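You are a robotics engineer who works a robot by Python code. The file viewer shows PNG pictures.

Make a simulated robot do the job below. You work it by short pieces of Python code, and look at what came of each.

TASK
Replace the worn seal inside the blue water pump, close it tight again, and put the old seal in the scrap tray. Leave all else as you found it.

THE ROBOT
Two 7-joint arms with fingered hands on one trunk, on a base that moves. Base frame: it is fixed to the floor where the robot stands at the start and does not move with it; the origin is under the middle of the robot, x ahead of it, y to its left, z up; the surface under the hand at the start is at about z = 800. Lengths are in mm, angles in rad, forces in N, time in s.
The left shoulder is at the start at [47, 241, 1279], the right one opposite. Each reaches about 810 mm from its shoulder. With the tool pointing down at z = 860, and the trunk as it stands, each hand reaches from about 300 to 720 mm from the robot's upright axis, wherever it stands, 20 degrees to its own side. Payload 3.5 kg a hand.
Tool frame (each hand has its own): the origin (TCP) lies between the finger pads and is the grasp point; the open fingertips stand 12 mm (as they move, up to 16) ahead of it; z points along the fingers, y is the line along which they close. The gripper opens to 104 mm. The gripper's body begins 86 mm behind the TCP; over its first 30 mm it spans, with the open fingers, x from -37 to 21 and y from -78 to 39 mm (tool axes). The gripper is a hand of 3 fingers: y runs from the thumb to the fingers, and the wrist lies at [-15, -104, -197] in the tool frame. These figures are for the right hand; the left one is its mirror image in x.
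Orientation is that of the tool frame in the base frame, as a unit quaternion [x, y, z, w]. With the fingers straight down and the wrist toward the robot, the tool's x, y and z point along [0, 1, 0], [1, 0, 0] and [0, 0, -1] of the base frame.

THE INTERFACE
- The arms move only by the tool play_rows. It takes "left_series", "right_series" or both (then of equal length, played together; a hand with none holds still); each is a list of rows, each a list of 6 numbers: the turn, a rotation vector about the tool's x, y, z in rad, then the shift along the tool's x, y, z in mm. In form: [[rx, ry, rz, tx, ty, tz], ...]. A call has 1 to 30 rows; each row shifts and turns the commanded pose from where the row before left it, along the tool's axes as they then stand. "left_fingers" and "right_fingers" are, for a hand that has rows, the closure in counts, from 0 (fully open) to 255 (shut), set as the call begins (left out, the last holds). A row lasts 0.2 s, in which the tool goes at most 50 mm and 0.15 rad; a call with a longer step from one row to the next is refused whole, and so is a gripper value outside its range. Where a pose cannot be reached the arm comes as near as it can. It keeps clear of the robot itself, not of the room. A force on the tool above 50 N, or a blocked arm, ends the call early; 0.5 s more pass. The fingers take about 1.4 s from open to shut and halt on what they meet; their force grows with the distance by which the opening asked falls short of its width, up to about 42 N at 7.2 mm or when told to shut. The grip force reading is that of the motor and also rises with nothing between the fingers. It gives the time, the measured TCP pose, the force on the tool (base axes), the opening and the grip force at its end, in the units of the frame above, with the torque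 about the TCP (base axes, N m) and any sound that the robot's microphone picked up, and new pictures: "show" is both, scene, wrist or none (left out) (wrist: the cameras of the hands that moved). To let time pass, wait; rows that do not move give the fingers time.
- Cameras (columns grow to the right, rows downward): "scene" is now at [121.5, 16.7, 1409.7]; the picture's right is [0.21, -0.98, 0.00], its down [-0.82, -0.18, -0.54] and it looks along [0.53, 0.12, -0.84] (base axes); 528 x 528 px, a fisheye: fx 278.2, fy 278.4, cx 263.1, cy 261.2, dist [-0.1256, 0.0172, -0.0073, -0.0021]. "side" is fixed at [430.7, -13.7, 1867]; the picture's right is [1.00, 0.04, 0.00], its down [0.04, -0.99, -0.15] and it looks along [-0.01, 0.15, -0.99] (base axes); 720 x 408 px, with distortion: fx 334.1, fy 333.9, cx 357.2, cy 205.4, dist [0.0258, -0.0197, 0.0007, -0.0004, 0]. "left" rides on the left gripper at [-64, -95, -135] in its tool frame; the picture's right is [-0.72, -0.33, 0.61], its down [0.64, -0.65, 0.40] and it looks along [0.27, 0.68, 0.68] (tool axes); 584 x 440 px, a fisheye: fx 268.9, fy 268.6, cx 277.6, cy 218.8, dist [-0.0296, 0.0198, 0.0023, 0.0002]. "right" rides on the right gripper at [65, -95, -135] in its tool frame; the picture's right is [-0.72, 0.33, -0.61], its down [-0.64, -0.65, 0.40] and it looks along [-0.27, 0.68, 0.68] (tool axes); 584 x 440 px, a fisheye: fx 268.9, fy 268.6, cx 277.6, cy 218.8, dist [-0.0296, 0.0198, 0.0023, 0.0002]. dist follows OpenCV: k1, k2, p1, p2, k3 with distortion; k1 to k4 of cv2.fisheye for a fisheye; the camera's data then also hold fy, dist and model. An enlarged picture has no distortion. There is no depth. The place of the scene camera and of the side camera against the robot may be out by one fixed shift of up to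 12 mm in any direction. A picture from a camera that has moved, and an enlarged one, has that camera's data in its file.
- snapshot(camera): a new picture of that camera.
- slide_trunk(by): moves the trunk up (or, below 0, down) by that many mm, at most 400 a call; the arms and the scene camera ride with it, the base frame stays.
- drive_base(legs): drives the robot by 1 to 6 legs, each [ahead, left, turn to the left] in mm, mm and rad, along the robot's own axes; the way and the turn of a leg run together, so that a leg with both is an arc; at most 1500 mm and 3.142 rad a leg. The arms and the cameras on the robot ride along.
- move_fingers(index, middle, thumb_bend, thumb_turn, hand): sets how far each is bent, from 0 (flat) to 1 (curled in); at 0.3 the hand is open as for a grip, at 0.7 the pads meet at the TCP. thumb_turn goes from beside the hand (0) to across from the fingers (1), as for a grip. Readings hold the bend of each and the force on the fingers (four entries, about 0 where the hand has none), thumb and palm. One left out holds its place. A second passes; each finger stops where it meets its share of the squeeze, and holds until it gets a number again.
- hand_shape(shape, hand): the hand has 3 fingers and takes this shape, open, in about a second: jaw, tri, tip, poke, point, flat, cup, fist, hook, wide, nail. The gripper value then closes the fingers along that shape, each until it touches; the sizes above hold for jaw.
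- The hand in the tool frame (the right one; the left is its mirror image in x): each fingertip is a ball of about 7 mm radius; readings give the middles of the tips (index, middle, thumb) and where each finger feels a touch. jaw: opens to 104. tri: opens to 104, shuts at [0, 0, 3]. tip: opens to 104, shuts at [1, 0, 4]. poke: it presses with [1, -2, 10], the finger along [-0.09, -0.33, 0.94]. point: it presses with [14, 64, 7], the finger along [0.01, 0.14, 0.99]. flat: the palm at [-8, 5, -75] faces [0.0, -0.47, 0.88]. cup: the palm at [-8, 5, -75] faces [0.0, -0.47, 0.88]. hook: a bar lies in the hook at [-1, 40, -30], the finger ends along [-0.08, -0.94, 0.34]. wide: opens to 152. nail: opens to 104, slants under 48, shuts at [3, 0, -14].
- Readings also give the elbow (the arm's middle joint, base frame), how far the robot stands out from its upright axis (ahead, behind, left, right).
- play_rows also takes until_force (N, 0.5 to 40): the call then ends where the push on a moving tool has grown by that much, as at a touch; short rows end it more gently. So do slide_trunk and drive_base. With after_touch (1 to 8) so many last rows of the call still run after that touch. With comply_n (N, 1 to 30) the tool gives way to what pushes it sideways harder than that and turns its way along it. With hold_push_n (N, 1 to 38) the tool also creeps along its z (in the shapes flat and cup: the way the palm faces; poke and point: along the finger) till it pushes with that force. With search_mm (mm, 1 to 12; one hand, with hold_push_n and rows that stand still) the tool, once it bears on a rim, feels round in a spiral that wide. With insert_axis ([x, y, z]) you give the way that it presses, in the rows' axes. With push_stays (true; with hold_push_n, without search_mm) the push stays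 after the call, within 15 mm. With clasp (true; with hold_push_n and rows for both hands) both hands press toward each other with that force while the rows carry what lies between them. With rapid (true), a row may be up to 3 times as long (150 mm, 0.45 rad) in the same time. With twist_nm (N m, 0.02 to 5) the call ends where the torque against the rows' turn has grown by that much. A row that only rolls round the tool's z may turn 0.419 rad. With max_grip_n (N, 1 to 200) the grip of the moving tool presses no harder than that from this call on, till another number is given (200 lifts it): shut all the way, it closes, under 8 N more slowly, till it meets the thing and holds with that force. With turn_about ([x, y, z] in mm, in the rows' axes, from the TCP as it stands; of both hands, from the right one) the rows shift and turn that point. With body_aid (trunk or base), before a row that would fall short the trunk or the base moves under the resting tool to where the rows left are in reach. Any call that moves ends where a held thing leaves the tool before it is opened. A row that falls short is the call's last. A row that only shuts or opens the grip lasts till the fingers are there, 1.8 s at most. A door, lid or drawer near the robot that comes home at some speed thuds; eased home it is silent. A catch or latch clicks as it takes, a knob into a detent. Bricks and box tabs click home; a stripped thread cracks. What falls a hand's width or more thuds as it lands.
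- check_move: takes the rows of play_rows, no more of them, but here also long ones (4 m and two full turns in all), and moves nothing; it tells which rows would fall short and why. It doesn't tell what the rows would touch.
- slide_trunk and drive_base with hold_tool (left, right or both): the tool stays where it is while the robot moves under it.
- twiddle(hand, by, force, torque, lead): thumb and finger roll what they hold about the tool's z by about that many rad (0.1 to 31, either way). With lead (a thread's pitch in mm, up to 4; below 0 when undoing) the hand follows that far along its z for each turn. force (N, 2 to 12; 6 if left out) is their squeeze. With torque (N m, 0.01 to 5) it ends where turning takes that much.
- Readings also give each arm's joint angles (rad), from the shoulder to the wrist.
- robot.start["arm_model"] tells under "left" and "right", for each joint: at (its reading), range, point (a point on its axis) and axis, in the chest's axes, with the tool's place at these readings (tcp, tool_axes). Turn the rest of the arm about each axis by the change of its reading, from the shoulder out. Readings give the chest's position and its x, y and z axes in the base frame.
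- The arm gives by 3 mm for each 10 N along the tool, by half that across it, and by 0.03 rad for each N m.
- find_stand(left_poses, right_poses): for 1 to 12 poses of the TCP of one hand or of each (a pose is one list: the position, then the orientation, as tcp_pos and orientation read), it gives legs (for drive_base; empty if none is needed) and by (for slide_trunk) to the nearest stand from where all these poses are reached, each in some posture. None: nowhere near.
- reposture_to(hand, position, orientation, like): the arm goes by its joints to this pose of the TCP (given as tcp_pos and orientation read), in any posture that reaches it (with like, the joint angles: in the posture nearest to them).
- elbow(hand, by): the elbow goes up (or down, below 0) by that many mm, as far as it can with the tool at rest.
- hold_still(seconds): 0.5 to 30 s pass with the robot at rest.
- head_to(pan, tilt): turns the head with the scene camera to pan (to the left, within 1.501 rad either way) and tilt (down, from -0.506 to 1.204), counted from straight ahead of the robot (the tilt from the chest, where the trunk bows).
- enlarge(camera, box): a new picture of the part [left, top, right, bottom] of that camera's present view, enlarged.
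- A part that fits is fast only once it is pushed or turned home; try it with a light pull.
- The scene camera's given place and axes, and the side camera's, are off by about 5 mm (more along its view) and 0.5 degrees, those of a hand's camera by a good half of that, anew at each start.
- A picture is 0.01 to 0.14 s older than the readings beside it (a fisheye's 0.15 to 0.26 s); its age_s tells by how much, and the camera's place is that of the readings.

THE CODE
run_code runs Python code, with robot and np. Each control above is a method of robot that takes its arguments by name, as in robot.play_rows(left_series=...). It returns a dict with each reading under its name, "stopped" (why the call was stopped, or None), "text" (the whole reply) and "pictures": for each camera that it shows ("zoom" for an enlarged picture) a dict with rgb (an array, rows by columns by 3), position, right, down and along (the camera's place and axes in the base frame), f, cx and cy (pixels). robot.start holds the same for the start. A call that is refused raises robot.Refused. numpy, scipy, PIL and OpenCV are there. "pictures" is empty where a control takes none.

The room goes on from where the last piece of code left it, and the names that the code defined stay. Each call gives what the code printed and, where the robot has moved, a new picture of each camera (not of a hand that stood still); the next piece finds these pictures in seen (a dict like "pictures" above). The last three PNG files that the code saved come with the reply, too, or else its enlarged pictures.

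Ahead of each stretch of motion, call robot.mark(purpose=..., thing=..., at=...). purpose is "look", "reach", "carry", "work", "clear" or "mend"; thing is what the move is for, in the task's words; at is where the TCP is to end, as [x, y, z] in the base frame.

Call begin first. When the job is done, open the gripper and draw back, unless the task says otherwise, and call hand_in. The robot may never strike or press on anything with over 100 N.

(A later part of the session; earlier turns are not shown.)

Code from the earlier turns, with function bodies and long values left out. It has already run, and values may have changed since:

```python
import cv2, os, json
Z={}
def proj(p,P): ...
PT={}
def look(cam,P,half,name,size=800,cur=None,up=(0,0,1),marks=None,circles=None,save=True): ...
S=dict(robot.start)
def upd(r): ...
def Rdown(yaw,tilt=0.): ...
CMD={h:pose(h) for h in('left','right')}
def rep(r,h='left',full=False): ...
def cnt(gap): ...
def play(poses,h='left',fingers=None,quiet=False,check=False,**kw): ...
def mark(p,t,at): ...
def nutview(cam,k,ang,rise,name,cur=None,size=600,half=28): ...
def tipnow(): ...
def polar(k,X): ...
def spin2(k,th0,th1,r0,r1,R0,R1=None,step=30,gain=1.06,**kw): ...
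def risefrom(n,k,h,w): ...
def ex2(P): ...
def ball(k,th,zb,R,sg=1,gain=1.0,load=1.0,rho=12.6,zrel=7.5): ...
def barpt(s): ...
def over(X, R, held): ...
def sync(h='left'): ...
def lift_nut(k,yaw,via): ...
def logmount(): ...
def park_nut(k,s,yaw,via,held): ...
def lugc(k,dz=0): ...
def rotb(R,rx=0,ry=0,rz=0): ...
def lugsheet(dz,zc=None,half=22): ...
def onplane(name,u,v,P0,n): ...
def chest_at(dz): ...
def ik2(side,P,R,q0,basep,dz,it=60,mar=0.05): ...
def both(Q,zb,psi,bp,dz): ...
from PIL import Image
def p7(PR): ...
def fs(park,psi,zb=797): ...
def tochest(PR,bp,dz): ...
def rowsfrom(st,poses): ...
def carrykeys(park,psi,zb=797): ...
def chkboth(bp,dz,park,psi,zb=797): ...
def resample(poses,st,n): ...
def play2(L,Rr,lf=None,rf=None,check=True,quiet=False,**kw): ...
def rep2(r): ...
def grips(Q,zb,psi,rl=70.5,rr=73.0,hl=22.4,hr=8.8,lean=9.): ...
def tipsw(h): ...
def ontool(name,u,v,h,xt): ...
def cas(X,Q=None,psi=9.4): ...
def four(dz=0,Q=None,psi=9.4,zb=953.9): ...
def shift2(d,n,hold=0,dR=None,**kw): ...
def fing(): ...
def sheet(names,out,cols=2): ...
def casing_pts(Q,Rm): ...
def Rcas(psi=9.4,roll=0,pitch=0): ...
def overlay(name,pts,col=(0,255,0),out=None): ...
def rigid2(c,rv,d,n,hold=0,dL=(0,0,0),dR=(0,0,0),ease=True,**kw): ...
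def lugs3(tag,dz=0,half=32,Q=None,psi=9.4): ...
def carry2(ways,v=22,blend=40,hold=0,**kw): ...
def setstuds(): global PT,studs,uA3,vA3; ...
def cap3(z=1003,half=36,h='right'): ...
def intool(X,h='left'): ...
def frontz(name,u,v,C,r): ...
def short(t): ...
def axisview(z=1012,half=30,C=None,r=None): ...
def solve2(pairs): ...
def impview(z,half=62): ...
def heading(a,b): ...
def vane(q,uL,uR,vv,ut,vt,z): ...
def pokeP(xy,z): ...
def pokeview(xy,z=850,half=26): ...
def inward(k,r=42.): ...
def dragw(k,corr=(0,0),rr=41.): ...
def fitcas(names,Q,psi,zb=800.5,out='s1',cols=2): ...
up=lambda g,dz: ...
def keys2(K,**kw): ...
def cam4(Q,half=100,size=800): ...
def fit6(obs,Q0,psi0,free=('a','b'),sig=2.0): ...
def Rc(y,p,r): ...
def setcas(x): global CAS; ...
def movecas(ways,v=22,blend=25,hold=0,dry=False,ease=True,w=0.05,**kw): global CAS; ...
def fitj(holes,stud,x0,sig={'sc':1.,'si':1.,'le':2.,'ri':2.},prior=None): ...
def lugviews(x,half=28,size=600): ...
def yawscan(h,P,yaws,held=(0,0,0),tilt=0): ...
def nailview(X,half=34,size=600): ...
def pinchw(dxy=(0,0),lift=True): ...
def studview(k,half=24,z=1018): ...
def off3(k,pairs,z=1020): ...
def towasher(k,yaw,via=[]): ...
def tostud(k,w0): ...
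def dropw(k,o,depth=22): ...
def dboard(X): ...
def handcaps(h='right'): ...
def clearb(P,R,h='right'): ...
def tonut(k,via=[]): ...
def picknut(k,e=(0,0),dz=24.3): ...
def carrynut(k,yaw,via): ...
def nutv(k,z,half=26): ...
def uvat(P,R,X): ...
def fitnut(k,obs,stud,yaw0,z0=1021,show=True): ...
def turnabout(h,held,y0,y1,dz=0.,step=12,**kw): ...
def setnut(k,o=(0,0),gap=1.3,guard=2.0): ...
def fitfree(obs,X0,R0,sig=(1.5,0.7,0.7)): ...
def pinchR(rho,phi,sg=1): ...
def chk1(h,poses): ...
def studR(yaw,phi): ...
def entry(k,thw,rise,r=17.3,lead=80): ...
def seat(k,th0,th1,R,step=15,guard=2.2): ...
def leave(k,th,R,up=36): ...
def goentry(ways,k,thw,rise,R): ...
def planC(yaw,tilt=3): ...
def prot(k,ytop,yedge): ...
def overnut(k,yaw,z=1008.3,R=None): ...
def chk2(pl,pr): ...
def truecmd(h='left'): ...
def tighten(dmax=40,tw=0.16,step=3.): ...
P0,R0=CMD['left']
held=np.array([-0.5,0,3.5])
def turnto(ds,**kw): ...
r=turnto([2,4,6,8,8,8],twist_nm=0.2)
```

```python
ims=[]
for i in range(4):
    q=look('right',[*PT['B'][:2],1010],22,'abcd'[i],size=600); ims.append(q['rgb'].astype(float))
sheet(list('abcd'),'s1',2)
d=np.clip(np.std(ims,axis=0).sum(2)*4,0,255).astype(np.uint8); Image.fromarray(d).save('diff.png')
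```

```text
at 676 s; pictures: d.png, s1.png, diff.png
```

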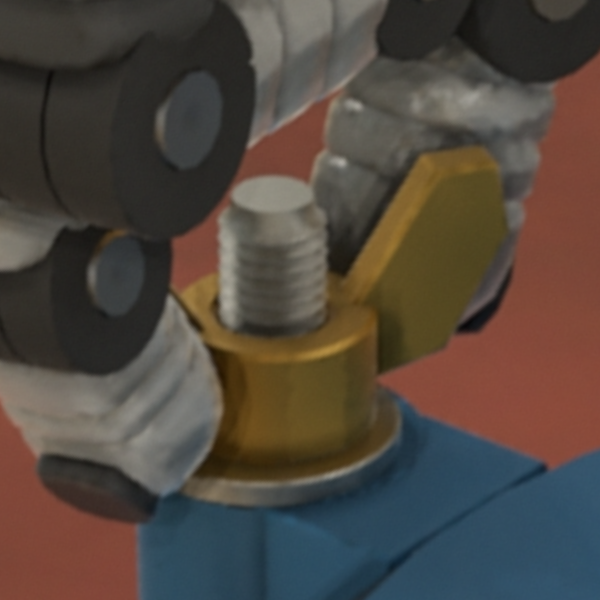

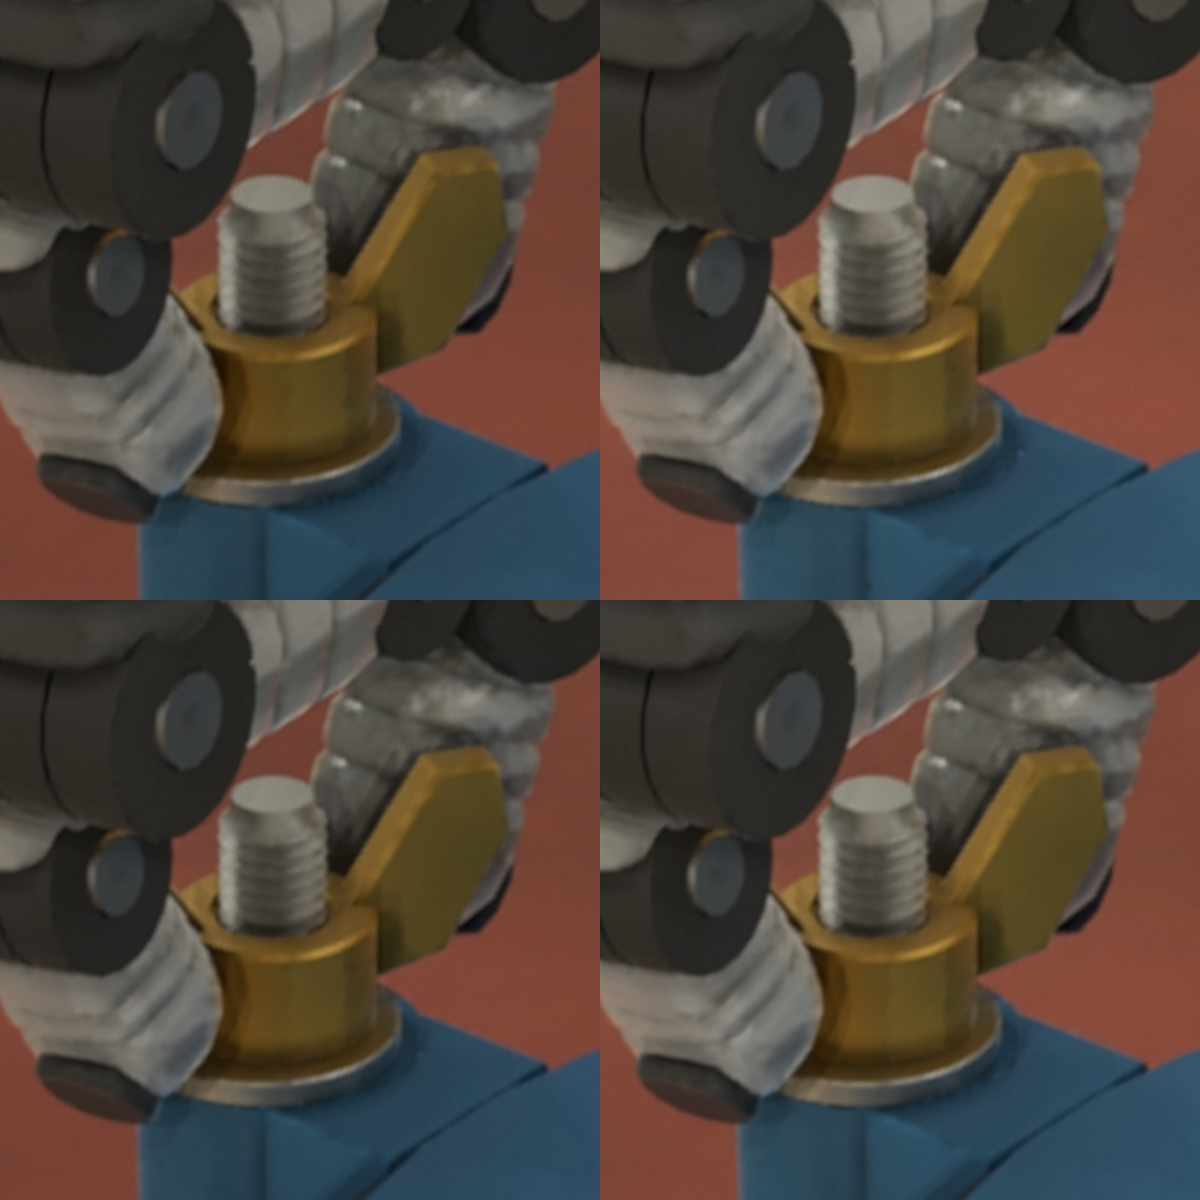

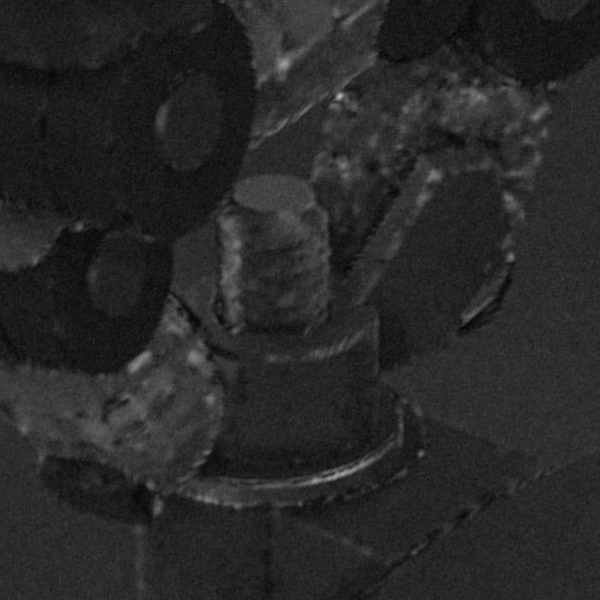

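```python
import os,glob
print(os.getcwd()); fs=sorted(glob.glob('*.png'),key=os.path.getmtime); print(len(fs),fs[:60]); print(list(Z))
```

```text
/workdir/runs/start0
94 ['a1.png', 'a2.png', 'a3.png', 's_rests.png', 'side_rests.png', 'left_rests.png', 's_p0.png', 'l_p0.png', 'r_p0.png', 'l1.png', 'sd1.png', 'r1.png', 'r2.png', 'l2.png', 'sA.png', 'sC.png', 'lA.png', 'lB.png', 'sB.png', 'sdT.png', 'sbar.png', 'n5.png', 'n6.png', 'lbar.png', 'sP.png', 'lP.png', 'sh.png', 'sh2.png', 'sc.png', 'sd.png', 'pre.png', 'post.png', 'lh.png', 'lh2.png', 'rh.png', 'rh2.png', 'A1.png', 'B1.png', 'C1.png', 'Bl1.png', 'Cl1.png', 'Cr1.png', 'A2.png', 'B2.png', 'C2.png', 'Bl2.png', 'Cl2.png', 'Cr2.png', 'A3.png', 'C3.png', 'Bl3.png', 'Cl3.png', 'A4.png', 'Cl4.png', 'A5.png', 'B5.png', 'Bl5.png', 'Cl5.png', 'Cr5.png', 'S5.png']
['s_rests', 'side_rests', 'left_rests', 's_p0', 'l_p0', 'r_p0', 'l1', 'sd1', 'r1', 'r2', 's2', 'l2', 'sA', 'sC', 'lA', 'sP', 'lB', 'sB', 'lh', 'rh', 'sdT', 'leftA', 'leftB', 'leftC', 'sceneA', 'sceneB', 'sceneC', 'sh2', 'lbar', 'sbar', 'n1', 'n2', 'n0', 'n3', 'n4', 'n5', 'n6', 'lP', 'c1.5', 's1.5', 'c3', 's3', 'c4.5', 's4.5', 'c6', 's6', 'c7.5', 's7.5', 'c9', 's9', 'c5', 's5', 'c12', 's12', 'c15', 's15', 'c18', 's18', 'pre', 'post', 'lh2', 'rh2', 'a', 'b', 'c', 'd', 'B0', 'B1', 'A1', 'C1', 'Bl1', 'Cl1', 'Cr1', 'A2', 'B2', 'C2', 'Bl2', 'Cl2', 'Cr2', 'A3', 'B3', 'C3', 'Bl3', 'Cl3', 'Cr3', 'A4', 'B4', 'Bl4', 'Cl4', 'Cr4', 'S4', 'A5', 'B5', 'Bl5', 'Cl5', 'Cr5', 'S5', 'p1', 'p2', 'p3', 'e', 'f', 'imp0_left', 'imp0_right', 'imp0_scene', 'imp_inhand', 'stack_c', 'stack_d', 'old_c', 'old_d', 'g', 'h', 'wA', 'wB', 'wC', 's4', 'scB', 'leB', 'siB', 'riC', 'siC', 'leC', 'scA', 'leA', 'riA', 'tmp']
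at 676 s; pictures: none, as the robot has not moved
```

```python
names=['lA','lB','sB','leftA','leftB','leftC','n0','n1','n2','n3','n4','n5']
ims=[]
for n in names:
    q=Z[n]; im=cv2.resize(q['rgb'],(450,450)).copy(); cv2.putText(im,n,(5,25),0,0.9,(0,255,0),2); ims.append(im); print(n,q['cam'],q['position'],q['along'],q['rgb'].shape,round(q['f']))
Image.fromarray(np.vstack([np.hstack(ims[i:i+4]) for i in(0,4,8)])).save('s3.png')
```

```text
lA left [ 248.12  385.35 1309.03] [ 0.4  -0.52 -0.75] (800, 800, 3) 5381
lB left [ 248.12  385.35 1309.03] [ 0.13 -0.48 -0.87] (800, 800, 3) 4648
sB scene [ 119.49   28.91 1405.03] [ 0.36  0.4  -0.84] (800, 800, 3) 6324
leftA left [ 241.31  233.39 1174.74] [ 0.7  -0.27 -0.66] (520, 520, 3) 2849
leftB left [ 241.31  233.39 1174.74] [ 0.29 -0.11 -0.95] (520, 520, 3) 1993
leftC left [ 241.31  233.39 1174.74] [ 0.31 -0.64 -0.71] (520, 520, 3) 2684
n0 left [ 225.45  326.51 1178.64] [ 0.3  -0.52 -0.8 ] (700, 700, 3) 4741
n1 left [ 241.31  233.39 1174.74] [ 0.51 -0.43 -0.75] (750, 750, 3) 1696
n2 scene [  93.85   24.27 1517.39] [ 0.44  0.24 -0.87] (750, 750, 3) 5157
n3 left [ 230.86  212.56 1164.38] [ 0.33  0.01 -0.94] (750, 750, 3) 1948
n4 left [ 230.86  212.56 1164.38] [ 0.35 -0.55 -0.76] (750, 750, 3) 2429
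n5 scene [  93.11   23.6  1519.34] [ 0.35  0.34 -0.87] (900, 900, 3) 5660
at 676 s; pictures: s3.png
```

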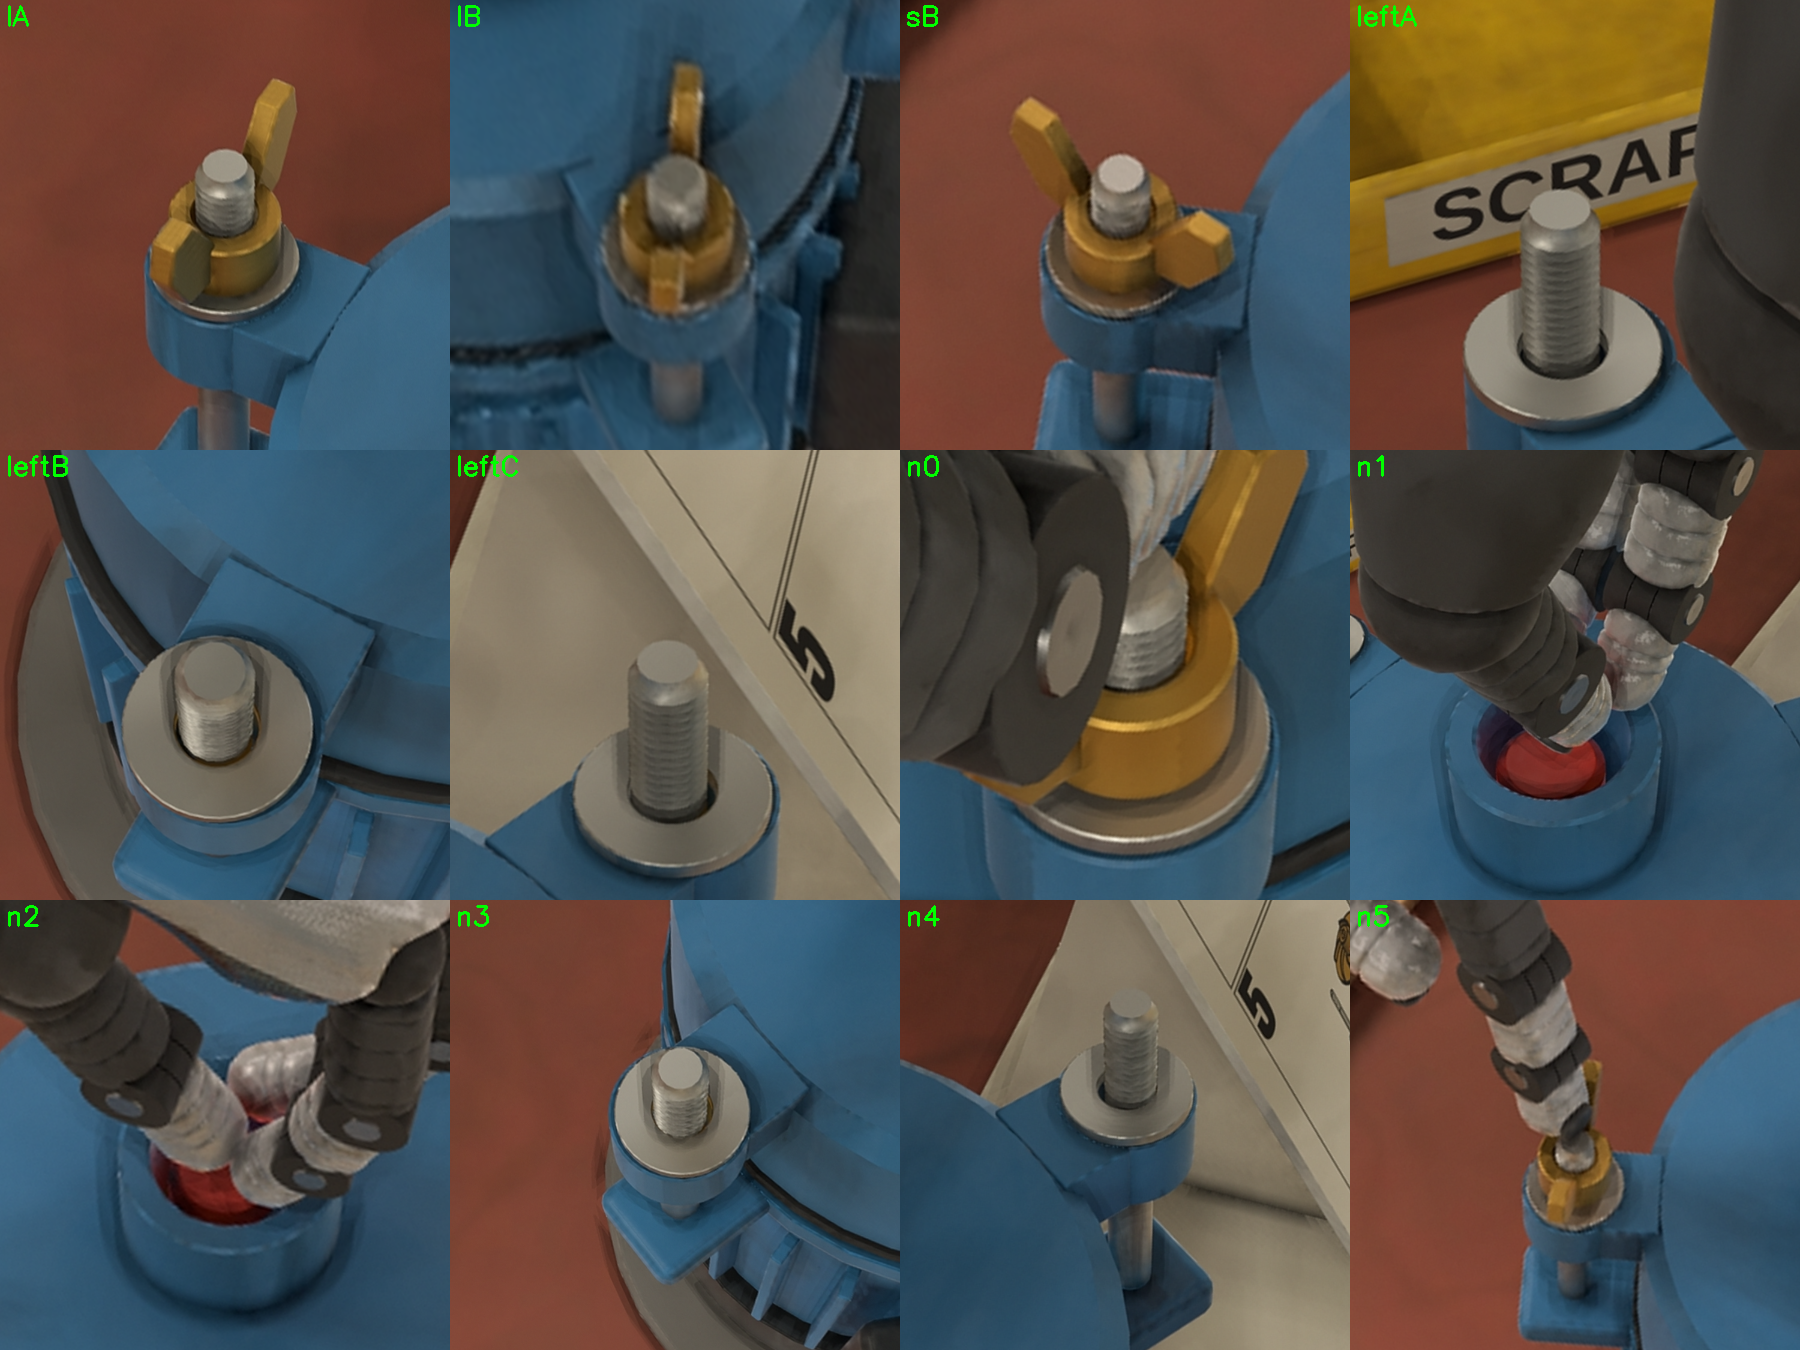

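```python
def crop(n,P,half=14,size=700):
    q=Z[n]; z=q['zc']; P=np.array(P,float); o=z['position']; a=P-o; D=np.linalg.norm(a); a/=D
    r=np.cross(a,[0,0,1.]); r/=np.linalg.norm(r); d=np.cross(a,r); f=size/2*D/half; c=(size-1)/2
    uu,vv=np.meshgrid(np.arange(size),np.arange(size)); dirs=((uu-c)/f)[...,None]*r+((vv-c)/f)[...,None]*d+a
    m=proj(z,dirs.reshape(-1,3)+o).reshape(size,size,2).astype(np.float32)
    img=cv2.remap(np.asarray(z['rgb']).astype(np.uint8),m[...,0],m[...,1],cv2.INTER_CUBIC)
    return {'rgb':img,'position':o,'right':r,'down':d,'along':a,'f':f,'cx':c,'cy':c}
def rayz(q,u,v,z):
    d=q['along']+q['right']*(u-q['cx'])/q['f']+q['down']*(v-q['cy'])/q['f']; return q['position']+d*(z-q['position'][2])/d[2]
QA=rayz(Z['lA'],400,295,1017.8); QB=rayz(Z['sB'],395,308,1017.8); print(QA,QB)
K={'a':crop('lA',QA-[0,0,8]),'b':crop('sB',QB-[0,0,8]),'c':crop('d',PT['B']-[0,0,8]),'d':crop('e',PT['C']-[0,0,8])}
for n,q in K.items(): print(n,q['along'],np.degrees(np.arcsin(-q['along'][2])))
Image.fromarray(np.vstack([np.hstack([K['a']['rgb'],K['b']['rgb']]),np.hstack([K['c']['rgb'],K['d']['rgb']])])).save('s3.png')
```

```text
[ 410.2   173.61 1017.8 ] [ 292.42  219.18 1017.8 ]
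a [ 0.4  -0.53 -0.75] 48.29418158819543
b [ 0.37  0.4  -0.84] 56.954185579164886
c [ 0.29  0.84 -0.46] 27.668370382560088
d [ 0.37 -0.46 -0.81] 53.791426450811784
at 676 s; pictures: s3.png
```

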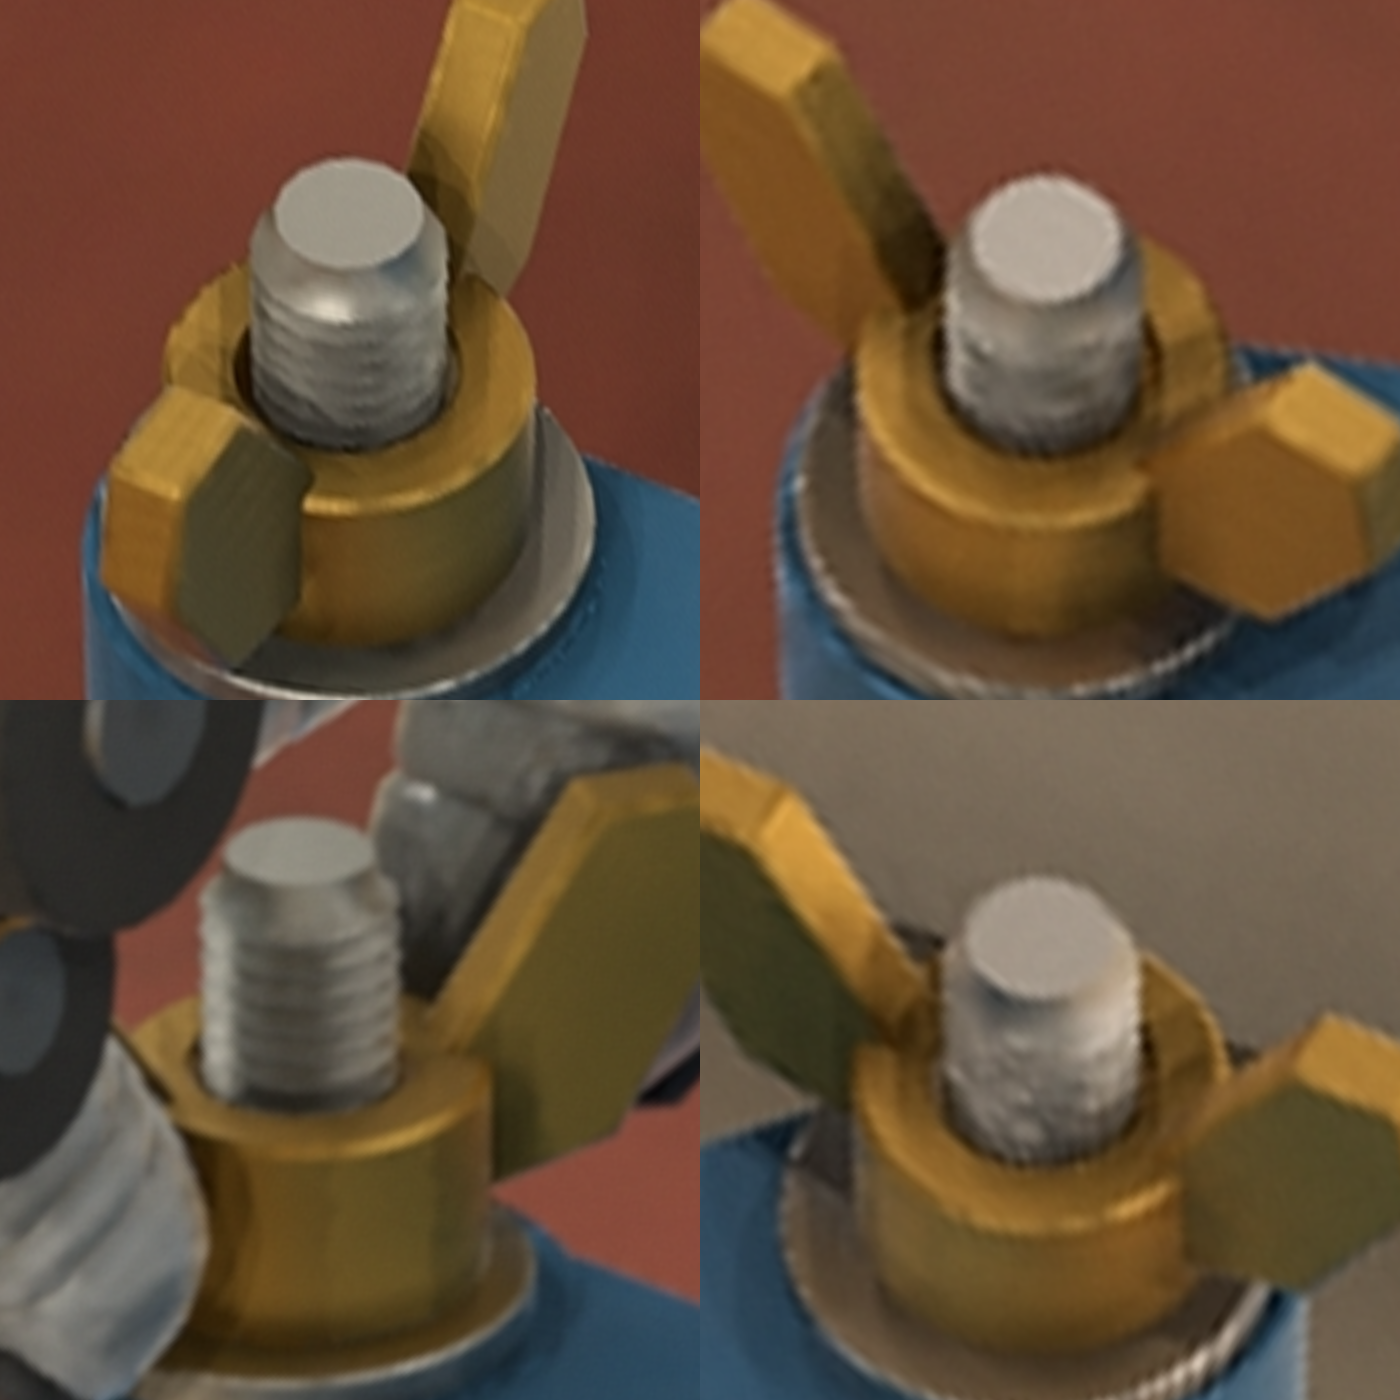

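```python
mark('clear','wing nut',CMD['left'][0]+[0,0,2])
P0,R0=CMD['left']; X=P0+R0@held
ps=[(X-Rc(d,0,0)@R0@held+[0,0,z],Rc(d,0,0)@R0) for d,z in((3,0.5),(6,1.5),(8,2),(8,2),(8,2))]
r=play(ps,'left',fingers=cnt(24)); print(S['left_fingertips'])
nutview('right','B',-181,0,'a'); nutview('left','B',-181,0,'b'); nutview('scene','B',-181,0,'c'); sheet(list('abc'),'s1',3)
```

```text
t=677.7 stop=None P=[ 301.8  224.5 1012. ] yaw=-142.0 z=[   0.27    0.09 -100.  ] F=[0.4, -0.3, 0.0] T=[-0.03, 0.02, -0.01] gap=21.7 grip=0.1 ff=[0.0, 0.1, 0.1, 0.0, 0.1, 0.0]
    left joints allow a turn about the tool's z of: [1.047, -1.222]
    left_mean force [-0.06, 0.37, -0.01]
[[-0.8, 18.0, 4.2], [8.2, -2.7, -47.2], [0.3, -19.7, 2.9]]
at 678 s; pictures: scene, left, side, b.png, c.png, s1.png
```

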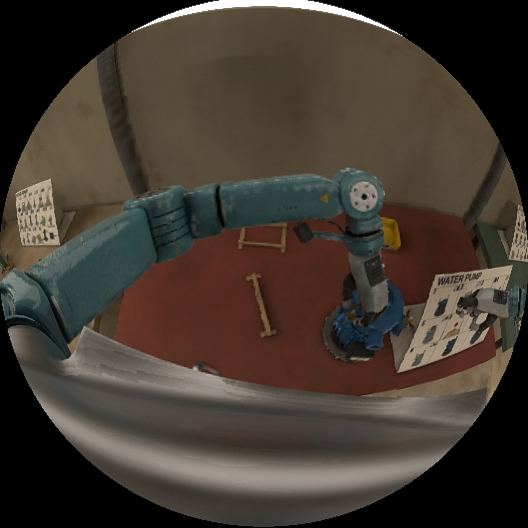

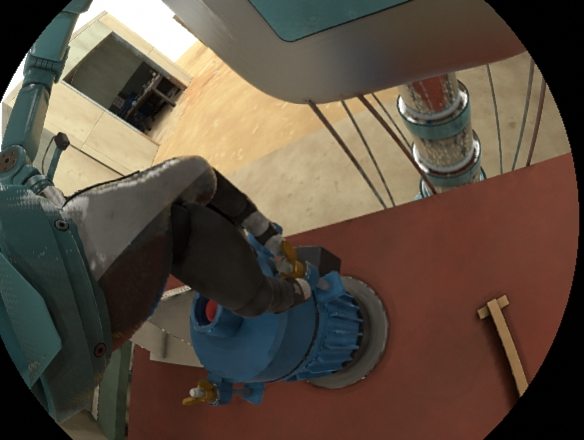

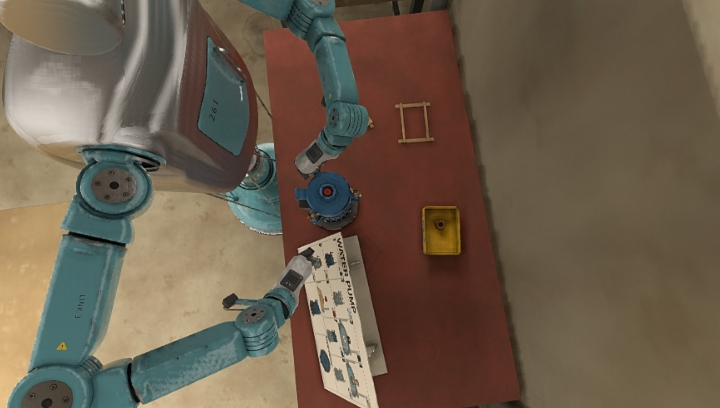

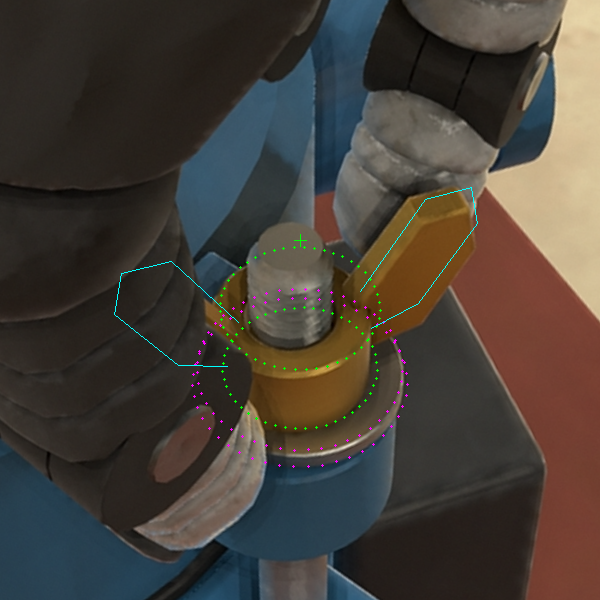

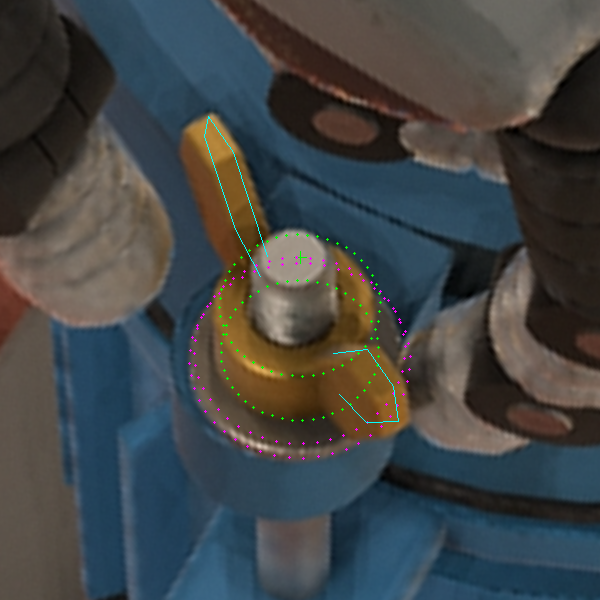

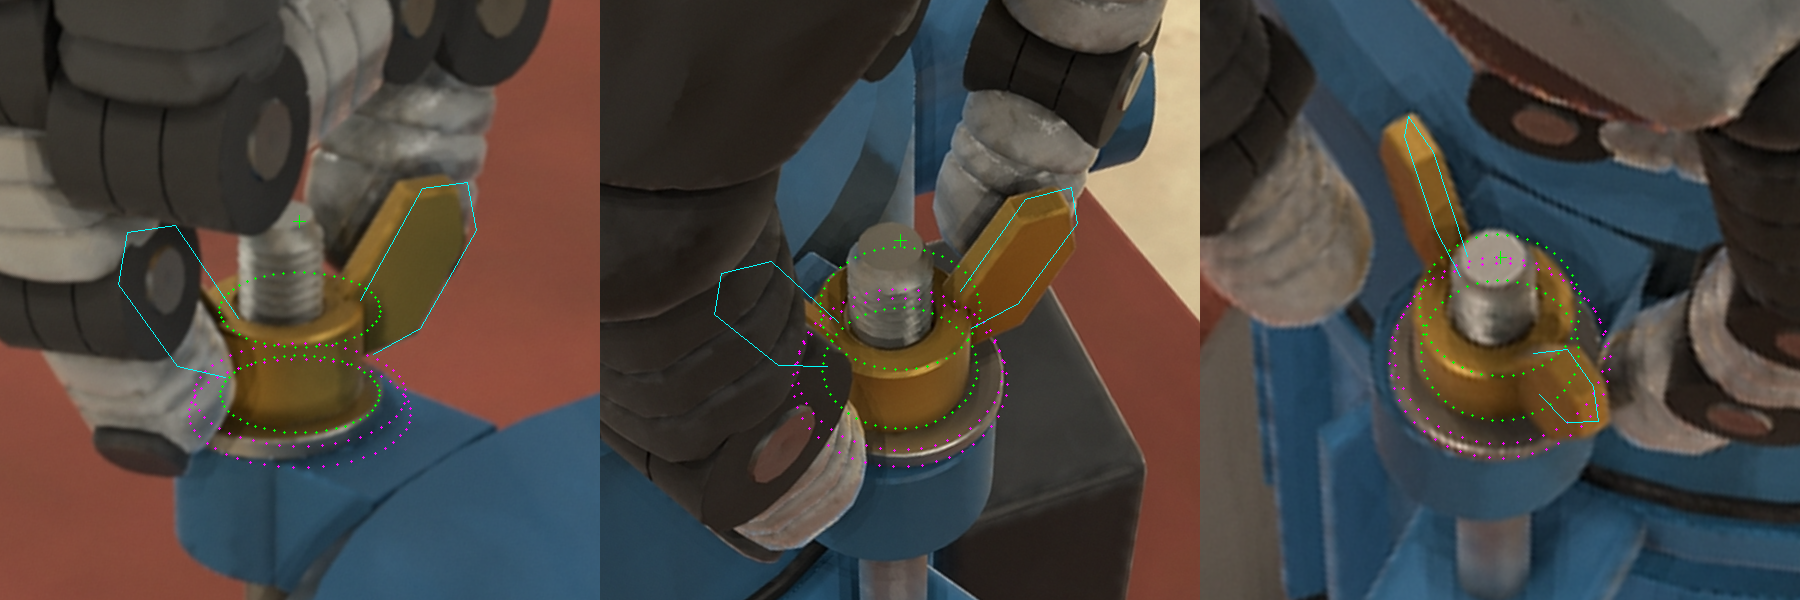

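```python
mark('work','wing nut',CMD['left'][0]+[0,0,2.5])
P0,R0=CMD['left']; X=P0+R0@held
ps=[(X-Rc(-d,0,0)@R0@held+[0,0,z],Rc(-d,0,0)@R0) for d,z in((1,1.5),(2,2.5),(4,2.5))]
r=play(ps,'left',fingers=cnt(16),quiet=True)
r=turnto([3,6,9,12,12,12],twist_nm=0.22)
nutview('right','B',-186,0,'a'); nutview('left','B',-186,0,'b'); nutview('scene','B',-186,0,'c'); sheet(list('abc'),'s1',3)
```

```text
t=680.5 stop=stopped in row 6 (left hand): the torque grew by the amount asked; the commanded pose is now the measured one P=[ 302.7  222.7 1015.1] yaw=-157.6 z=[   0.5    -0.33 -100.  ] F=[1.2, -1.1, -0.2] T=[0.13, 0.08, -0.02] gap=15.2 grip=0.0 ff=[0.0, 0.0, 0.0, 0.0, 0.1, 0.1]
    left joints allow a turn about the tool's z of: [0.698, -1.047] | stopped in row 6 (left hand): the torque grew by the amount asked; the commanded pose is now the measured one
    left_mean force [2.49, -3.61, 1.36]
cmd [ 301.31  222.73 1015.12] -157.7584247907198 [   0.2   -0.6 -100. ] rms 0.47535999283171754
    [[0.5, 15.0, 4.7], [8.5, -4.4, -47.2], [-1.4, -15.5, 2.9]] [1.22, -0.094, -1.445, 1.237, -1.36, 1.506, 1.676]
at 683 s; pictures: scene, left, side, b.png, c.png, s1.png
```

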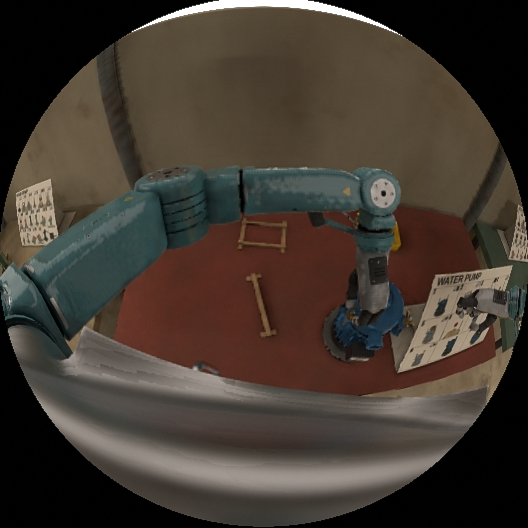

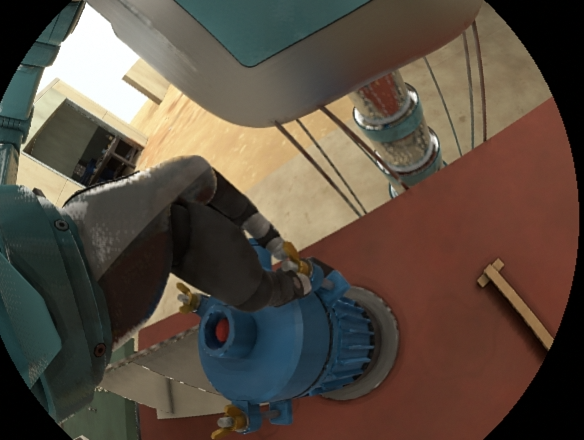

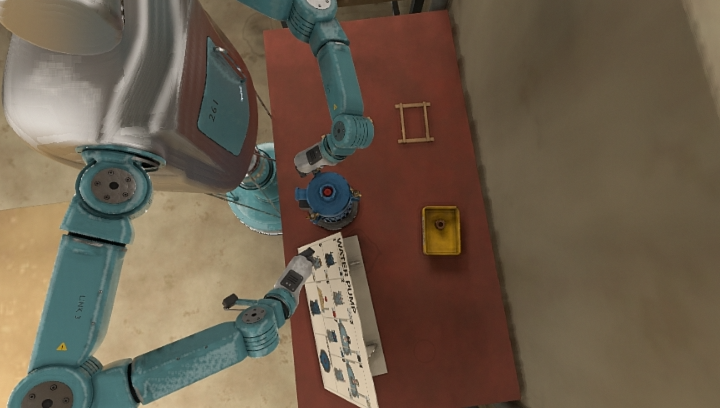

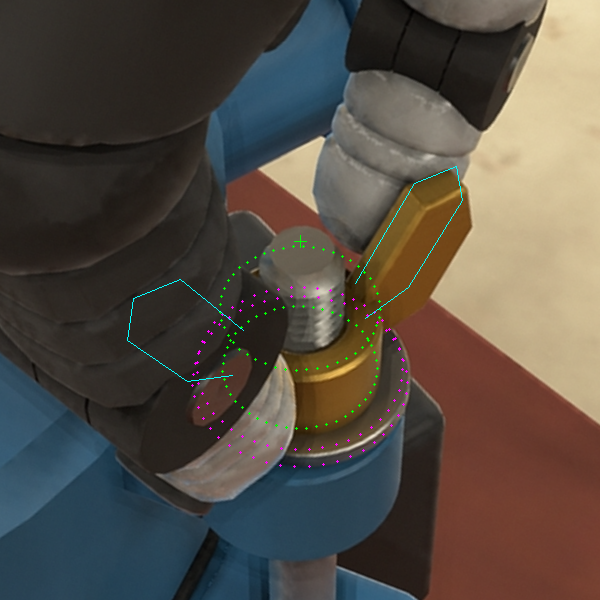

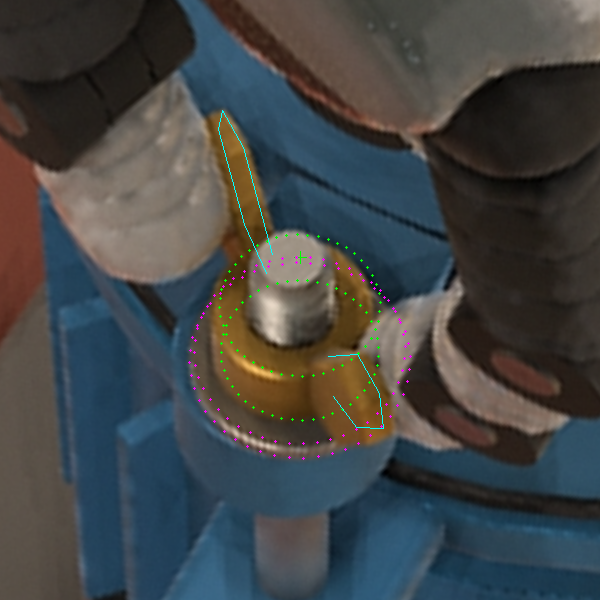

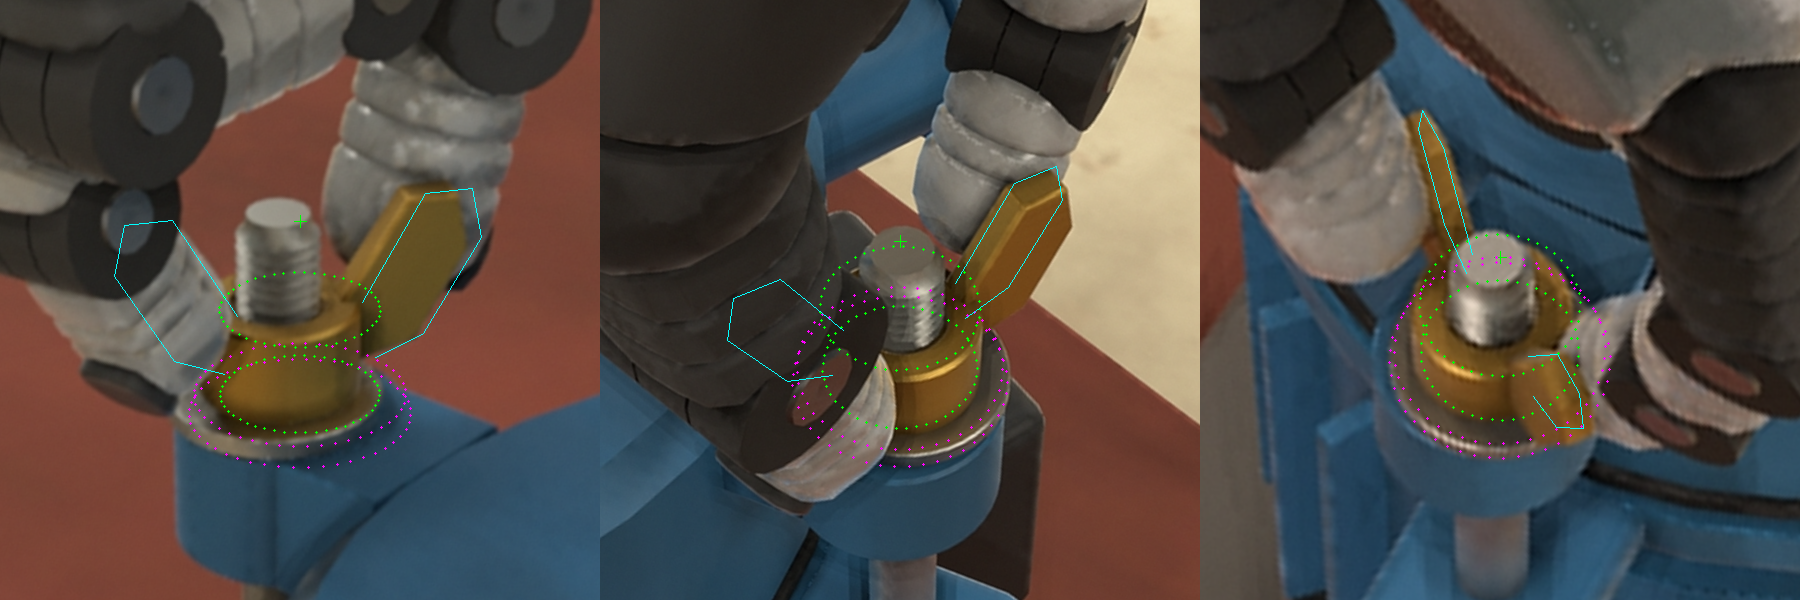

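```python
P0,R0=CMD['left']; X=np.array([*PT['B'][:2],1011.3])
ps=[(X-Rdown(y)@held,Rdown(y)) for y in(-152,-146,-143,-143,-143)]
r=play(ps[:2],'left',quiet=True)
r=play(ps[2:],'left',fingers=255,max_grip_n=14); print(S['left_fingertips'])
r=turnto([2.5,5,7.5,10,12.5,15,15,15],twist_nm=0.24)
nutview('right','B',-198,0,'a'); nutview('left','B',-198,0,'b'); nutview('scene','B',-198,0,'c'); sheet(list('abc'),'s1',3)
```

```text
t=688.6 stop=None P=[ 302.2  221.5 1019.3] yaw=-142.7 z=[   0.27   -0.36 -100.  ] F=[3.7, -0.4, 10.6] T=[-0.07, -0.13, 0.14] gap=0.0 grip=13.2 ff=[2.4, 0.0, 0.1, 0.0, 3.4, 0.0]
    left joints allow a turn about the tool's z of: [1.047, -1.222]
    left_mean force [3.42, -0.01, 8.93]
    left_touch [[-2.8, 4.1, 4.7], None, [-1.9, -4.3, 3.6]]
[[-1.0, 9.3, 5.2], [9.0, -4.2, -47.0], [-1.6, -9.6, 3.0]]
t=689.4 stop=stopped in row 2 (left hand): the torque grew by the amount asked; the commanded pose is now the measured one P=[ 303.2  220.7 1023.5] yaw=-142.2 z=[  0.19  -1.43 -99.99] F=[-0.3, 2.5, 10.3] T=[0.01, -0.01, 0.02] gap=0.0 grip=10.8 ff=[8.7, 0.1, 0.0, 0.0, 9.9, 0.0]
    left joints allow a turn about the tool's z of: [1.047, -1.222] | stopped in row 2 (left hand): the torque grew by the amount asked; the commanded pose is now the measured one
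    left_touch [[-1.5, 3.2, 7.0], None, [-2.4, -3.5, 7.6]]
cmd [ 305.26  218.34 1019.55] -142.56364635167293 [  0.5   -0.98 -99.99] rms 0.5898672582037974
    [[-1.4, 7.5, 3.7], [7.8, -3.6, -54.2], [-2.1, -8.1, 3.3]] [1.244, 0.005, -1.477, 1.384, -1.354, 1.312, 1.936]
at 689 s; pictures: scene, left, side, b.png, c.png, s1.png
```

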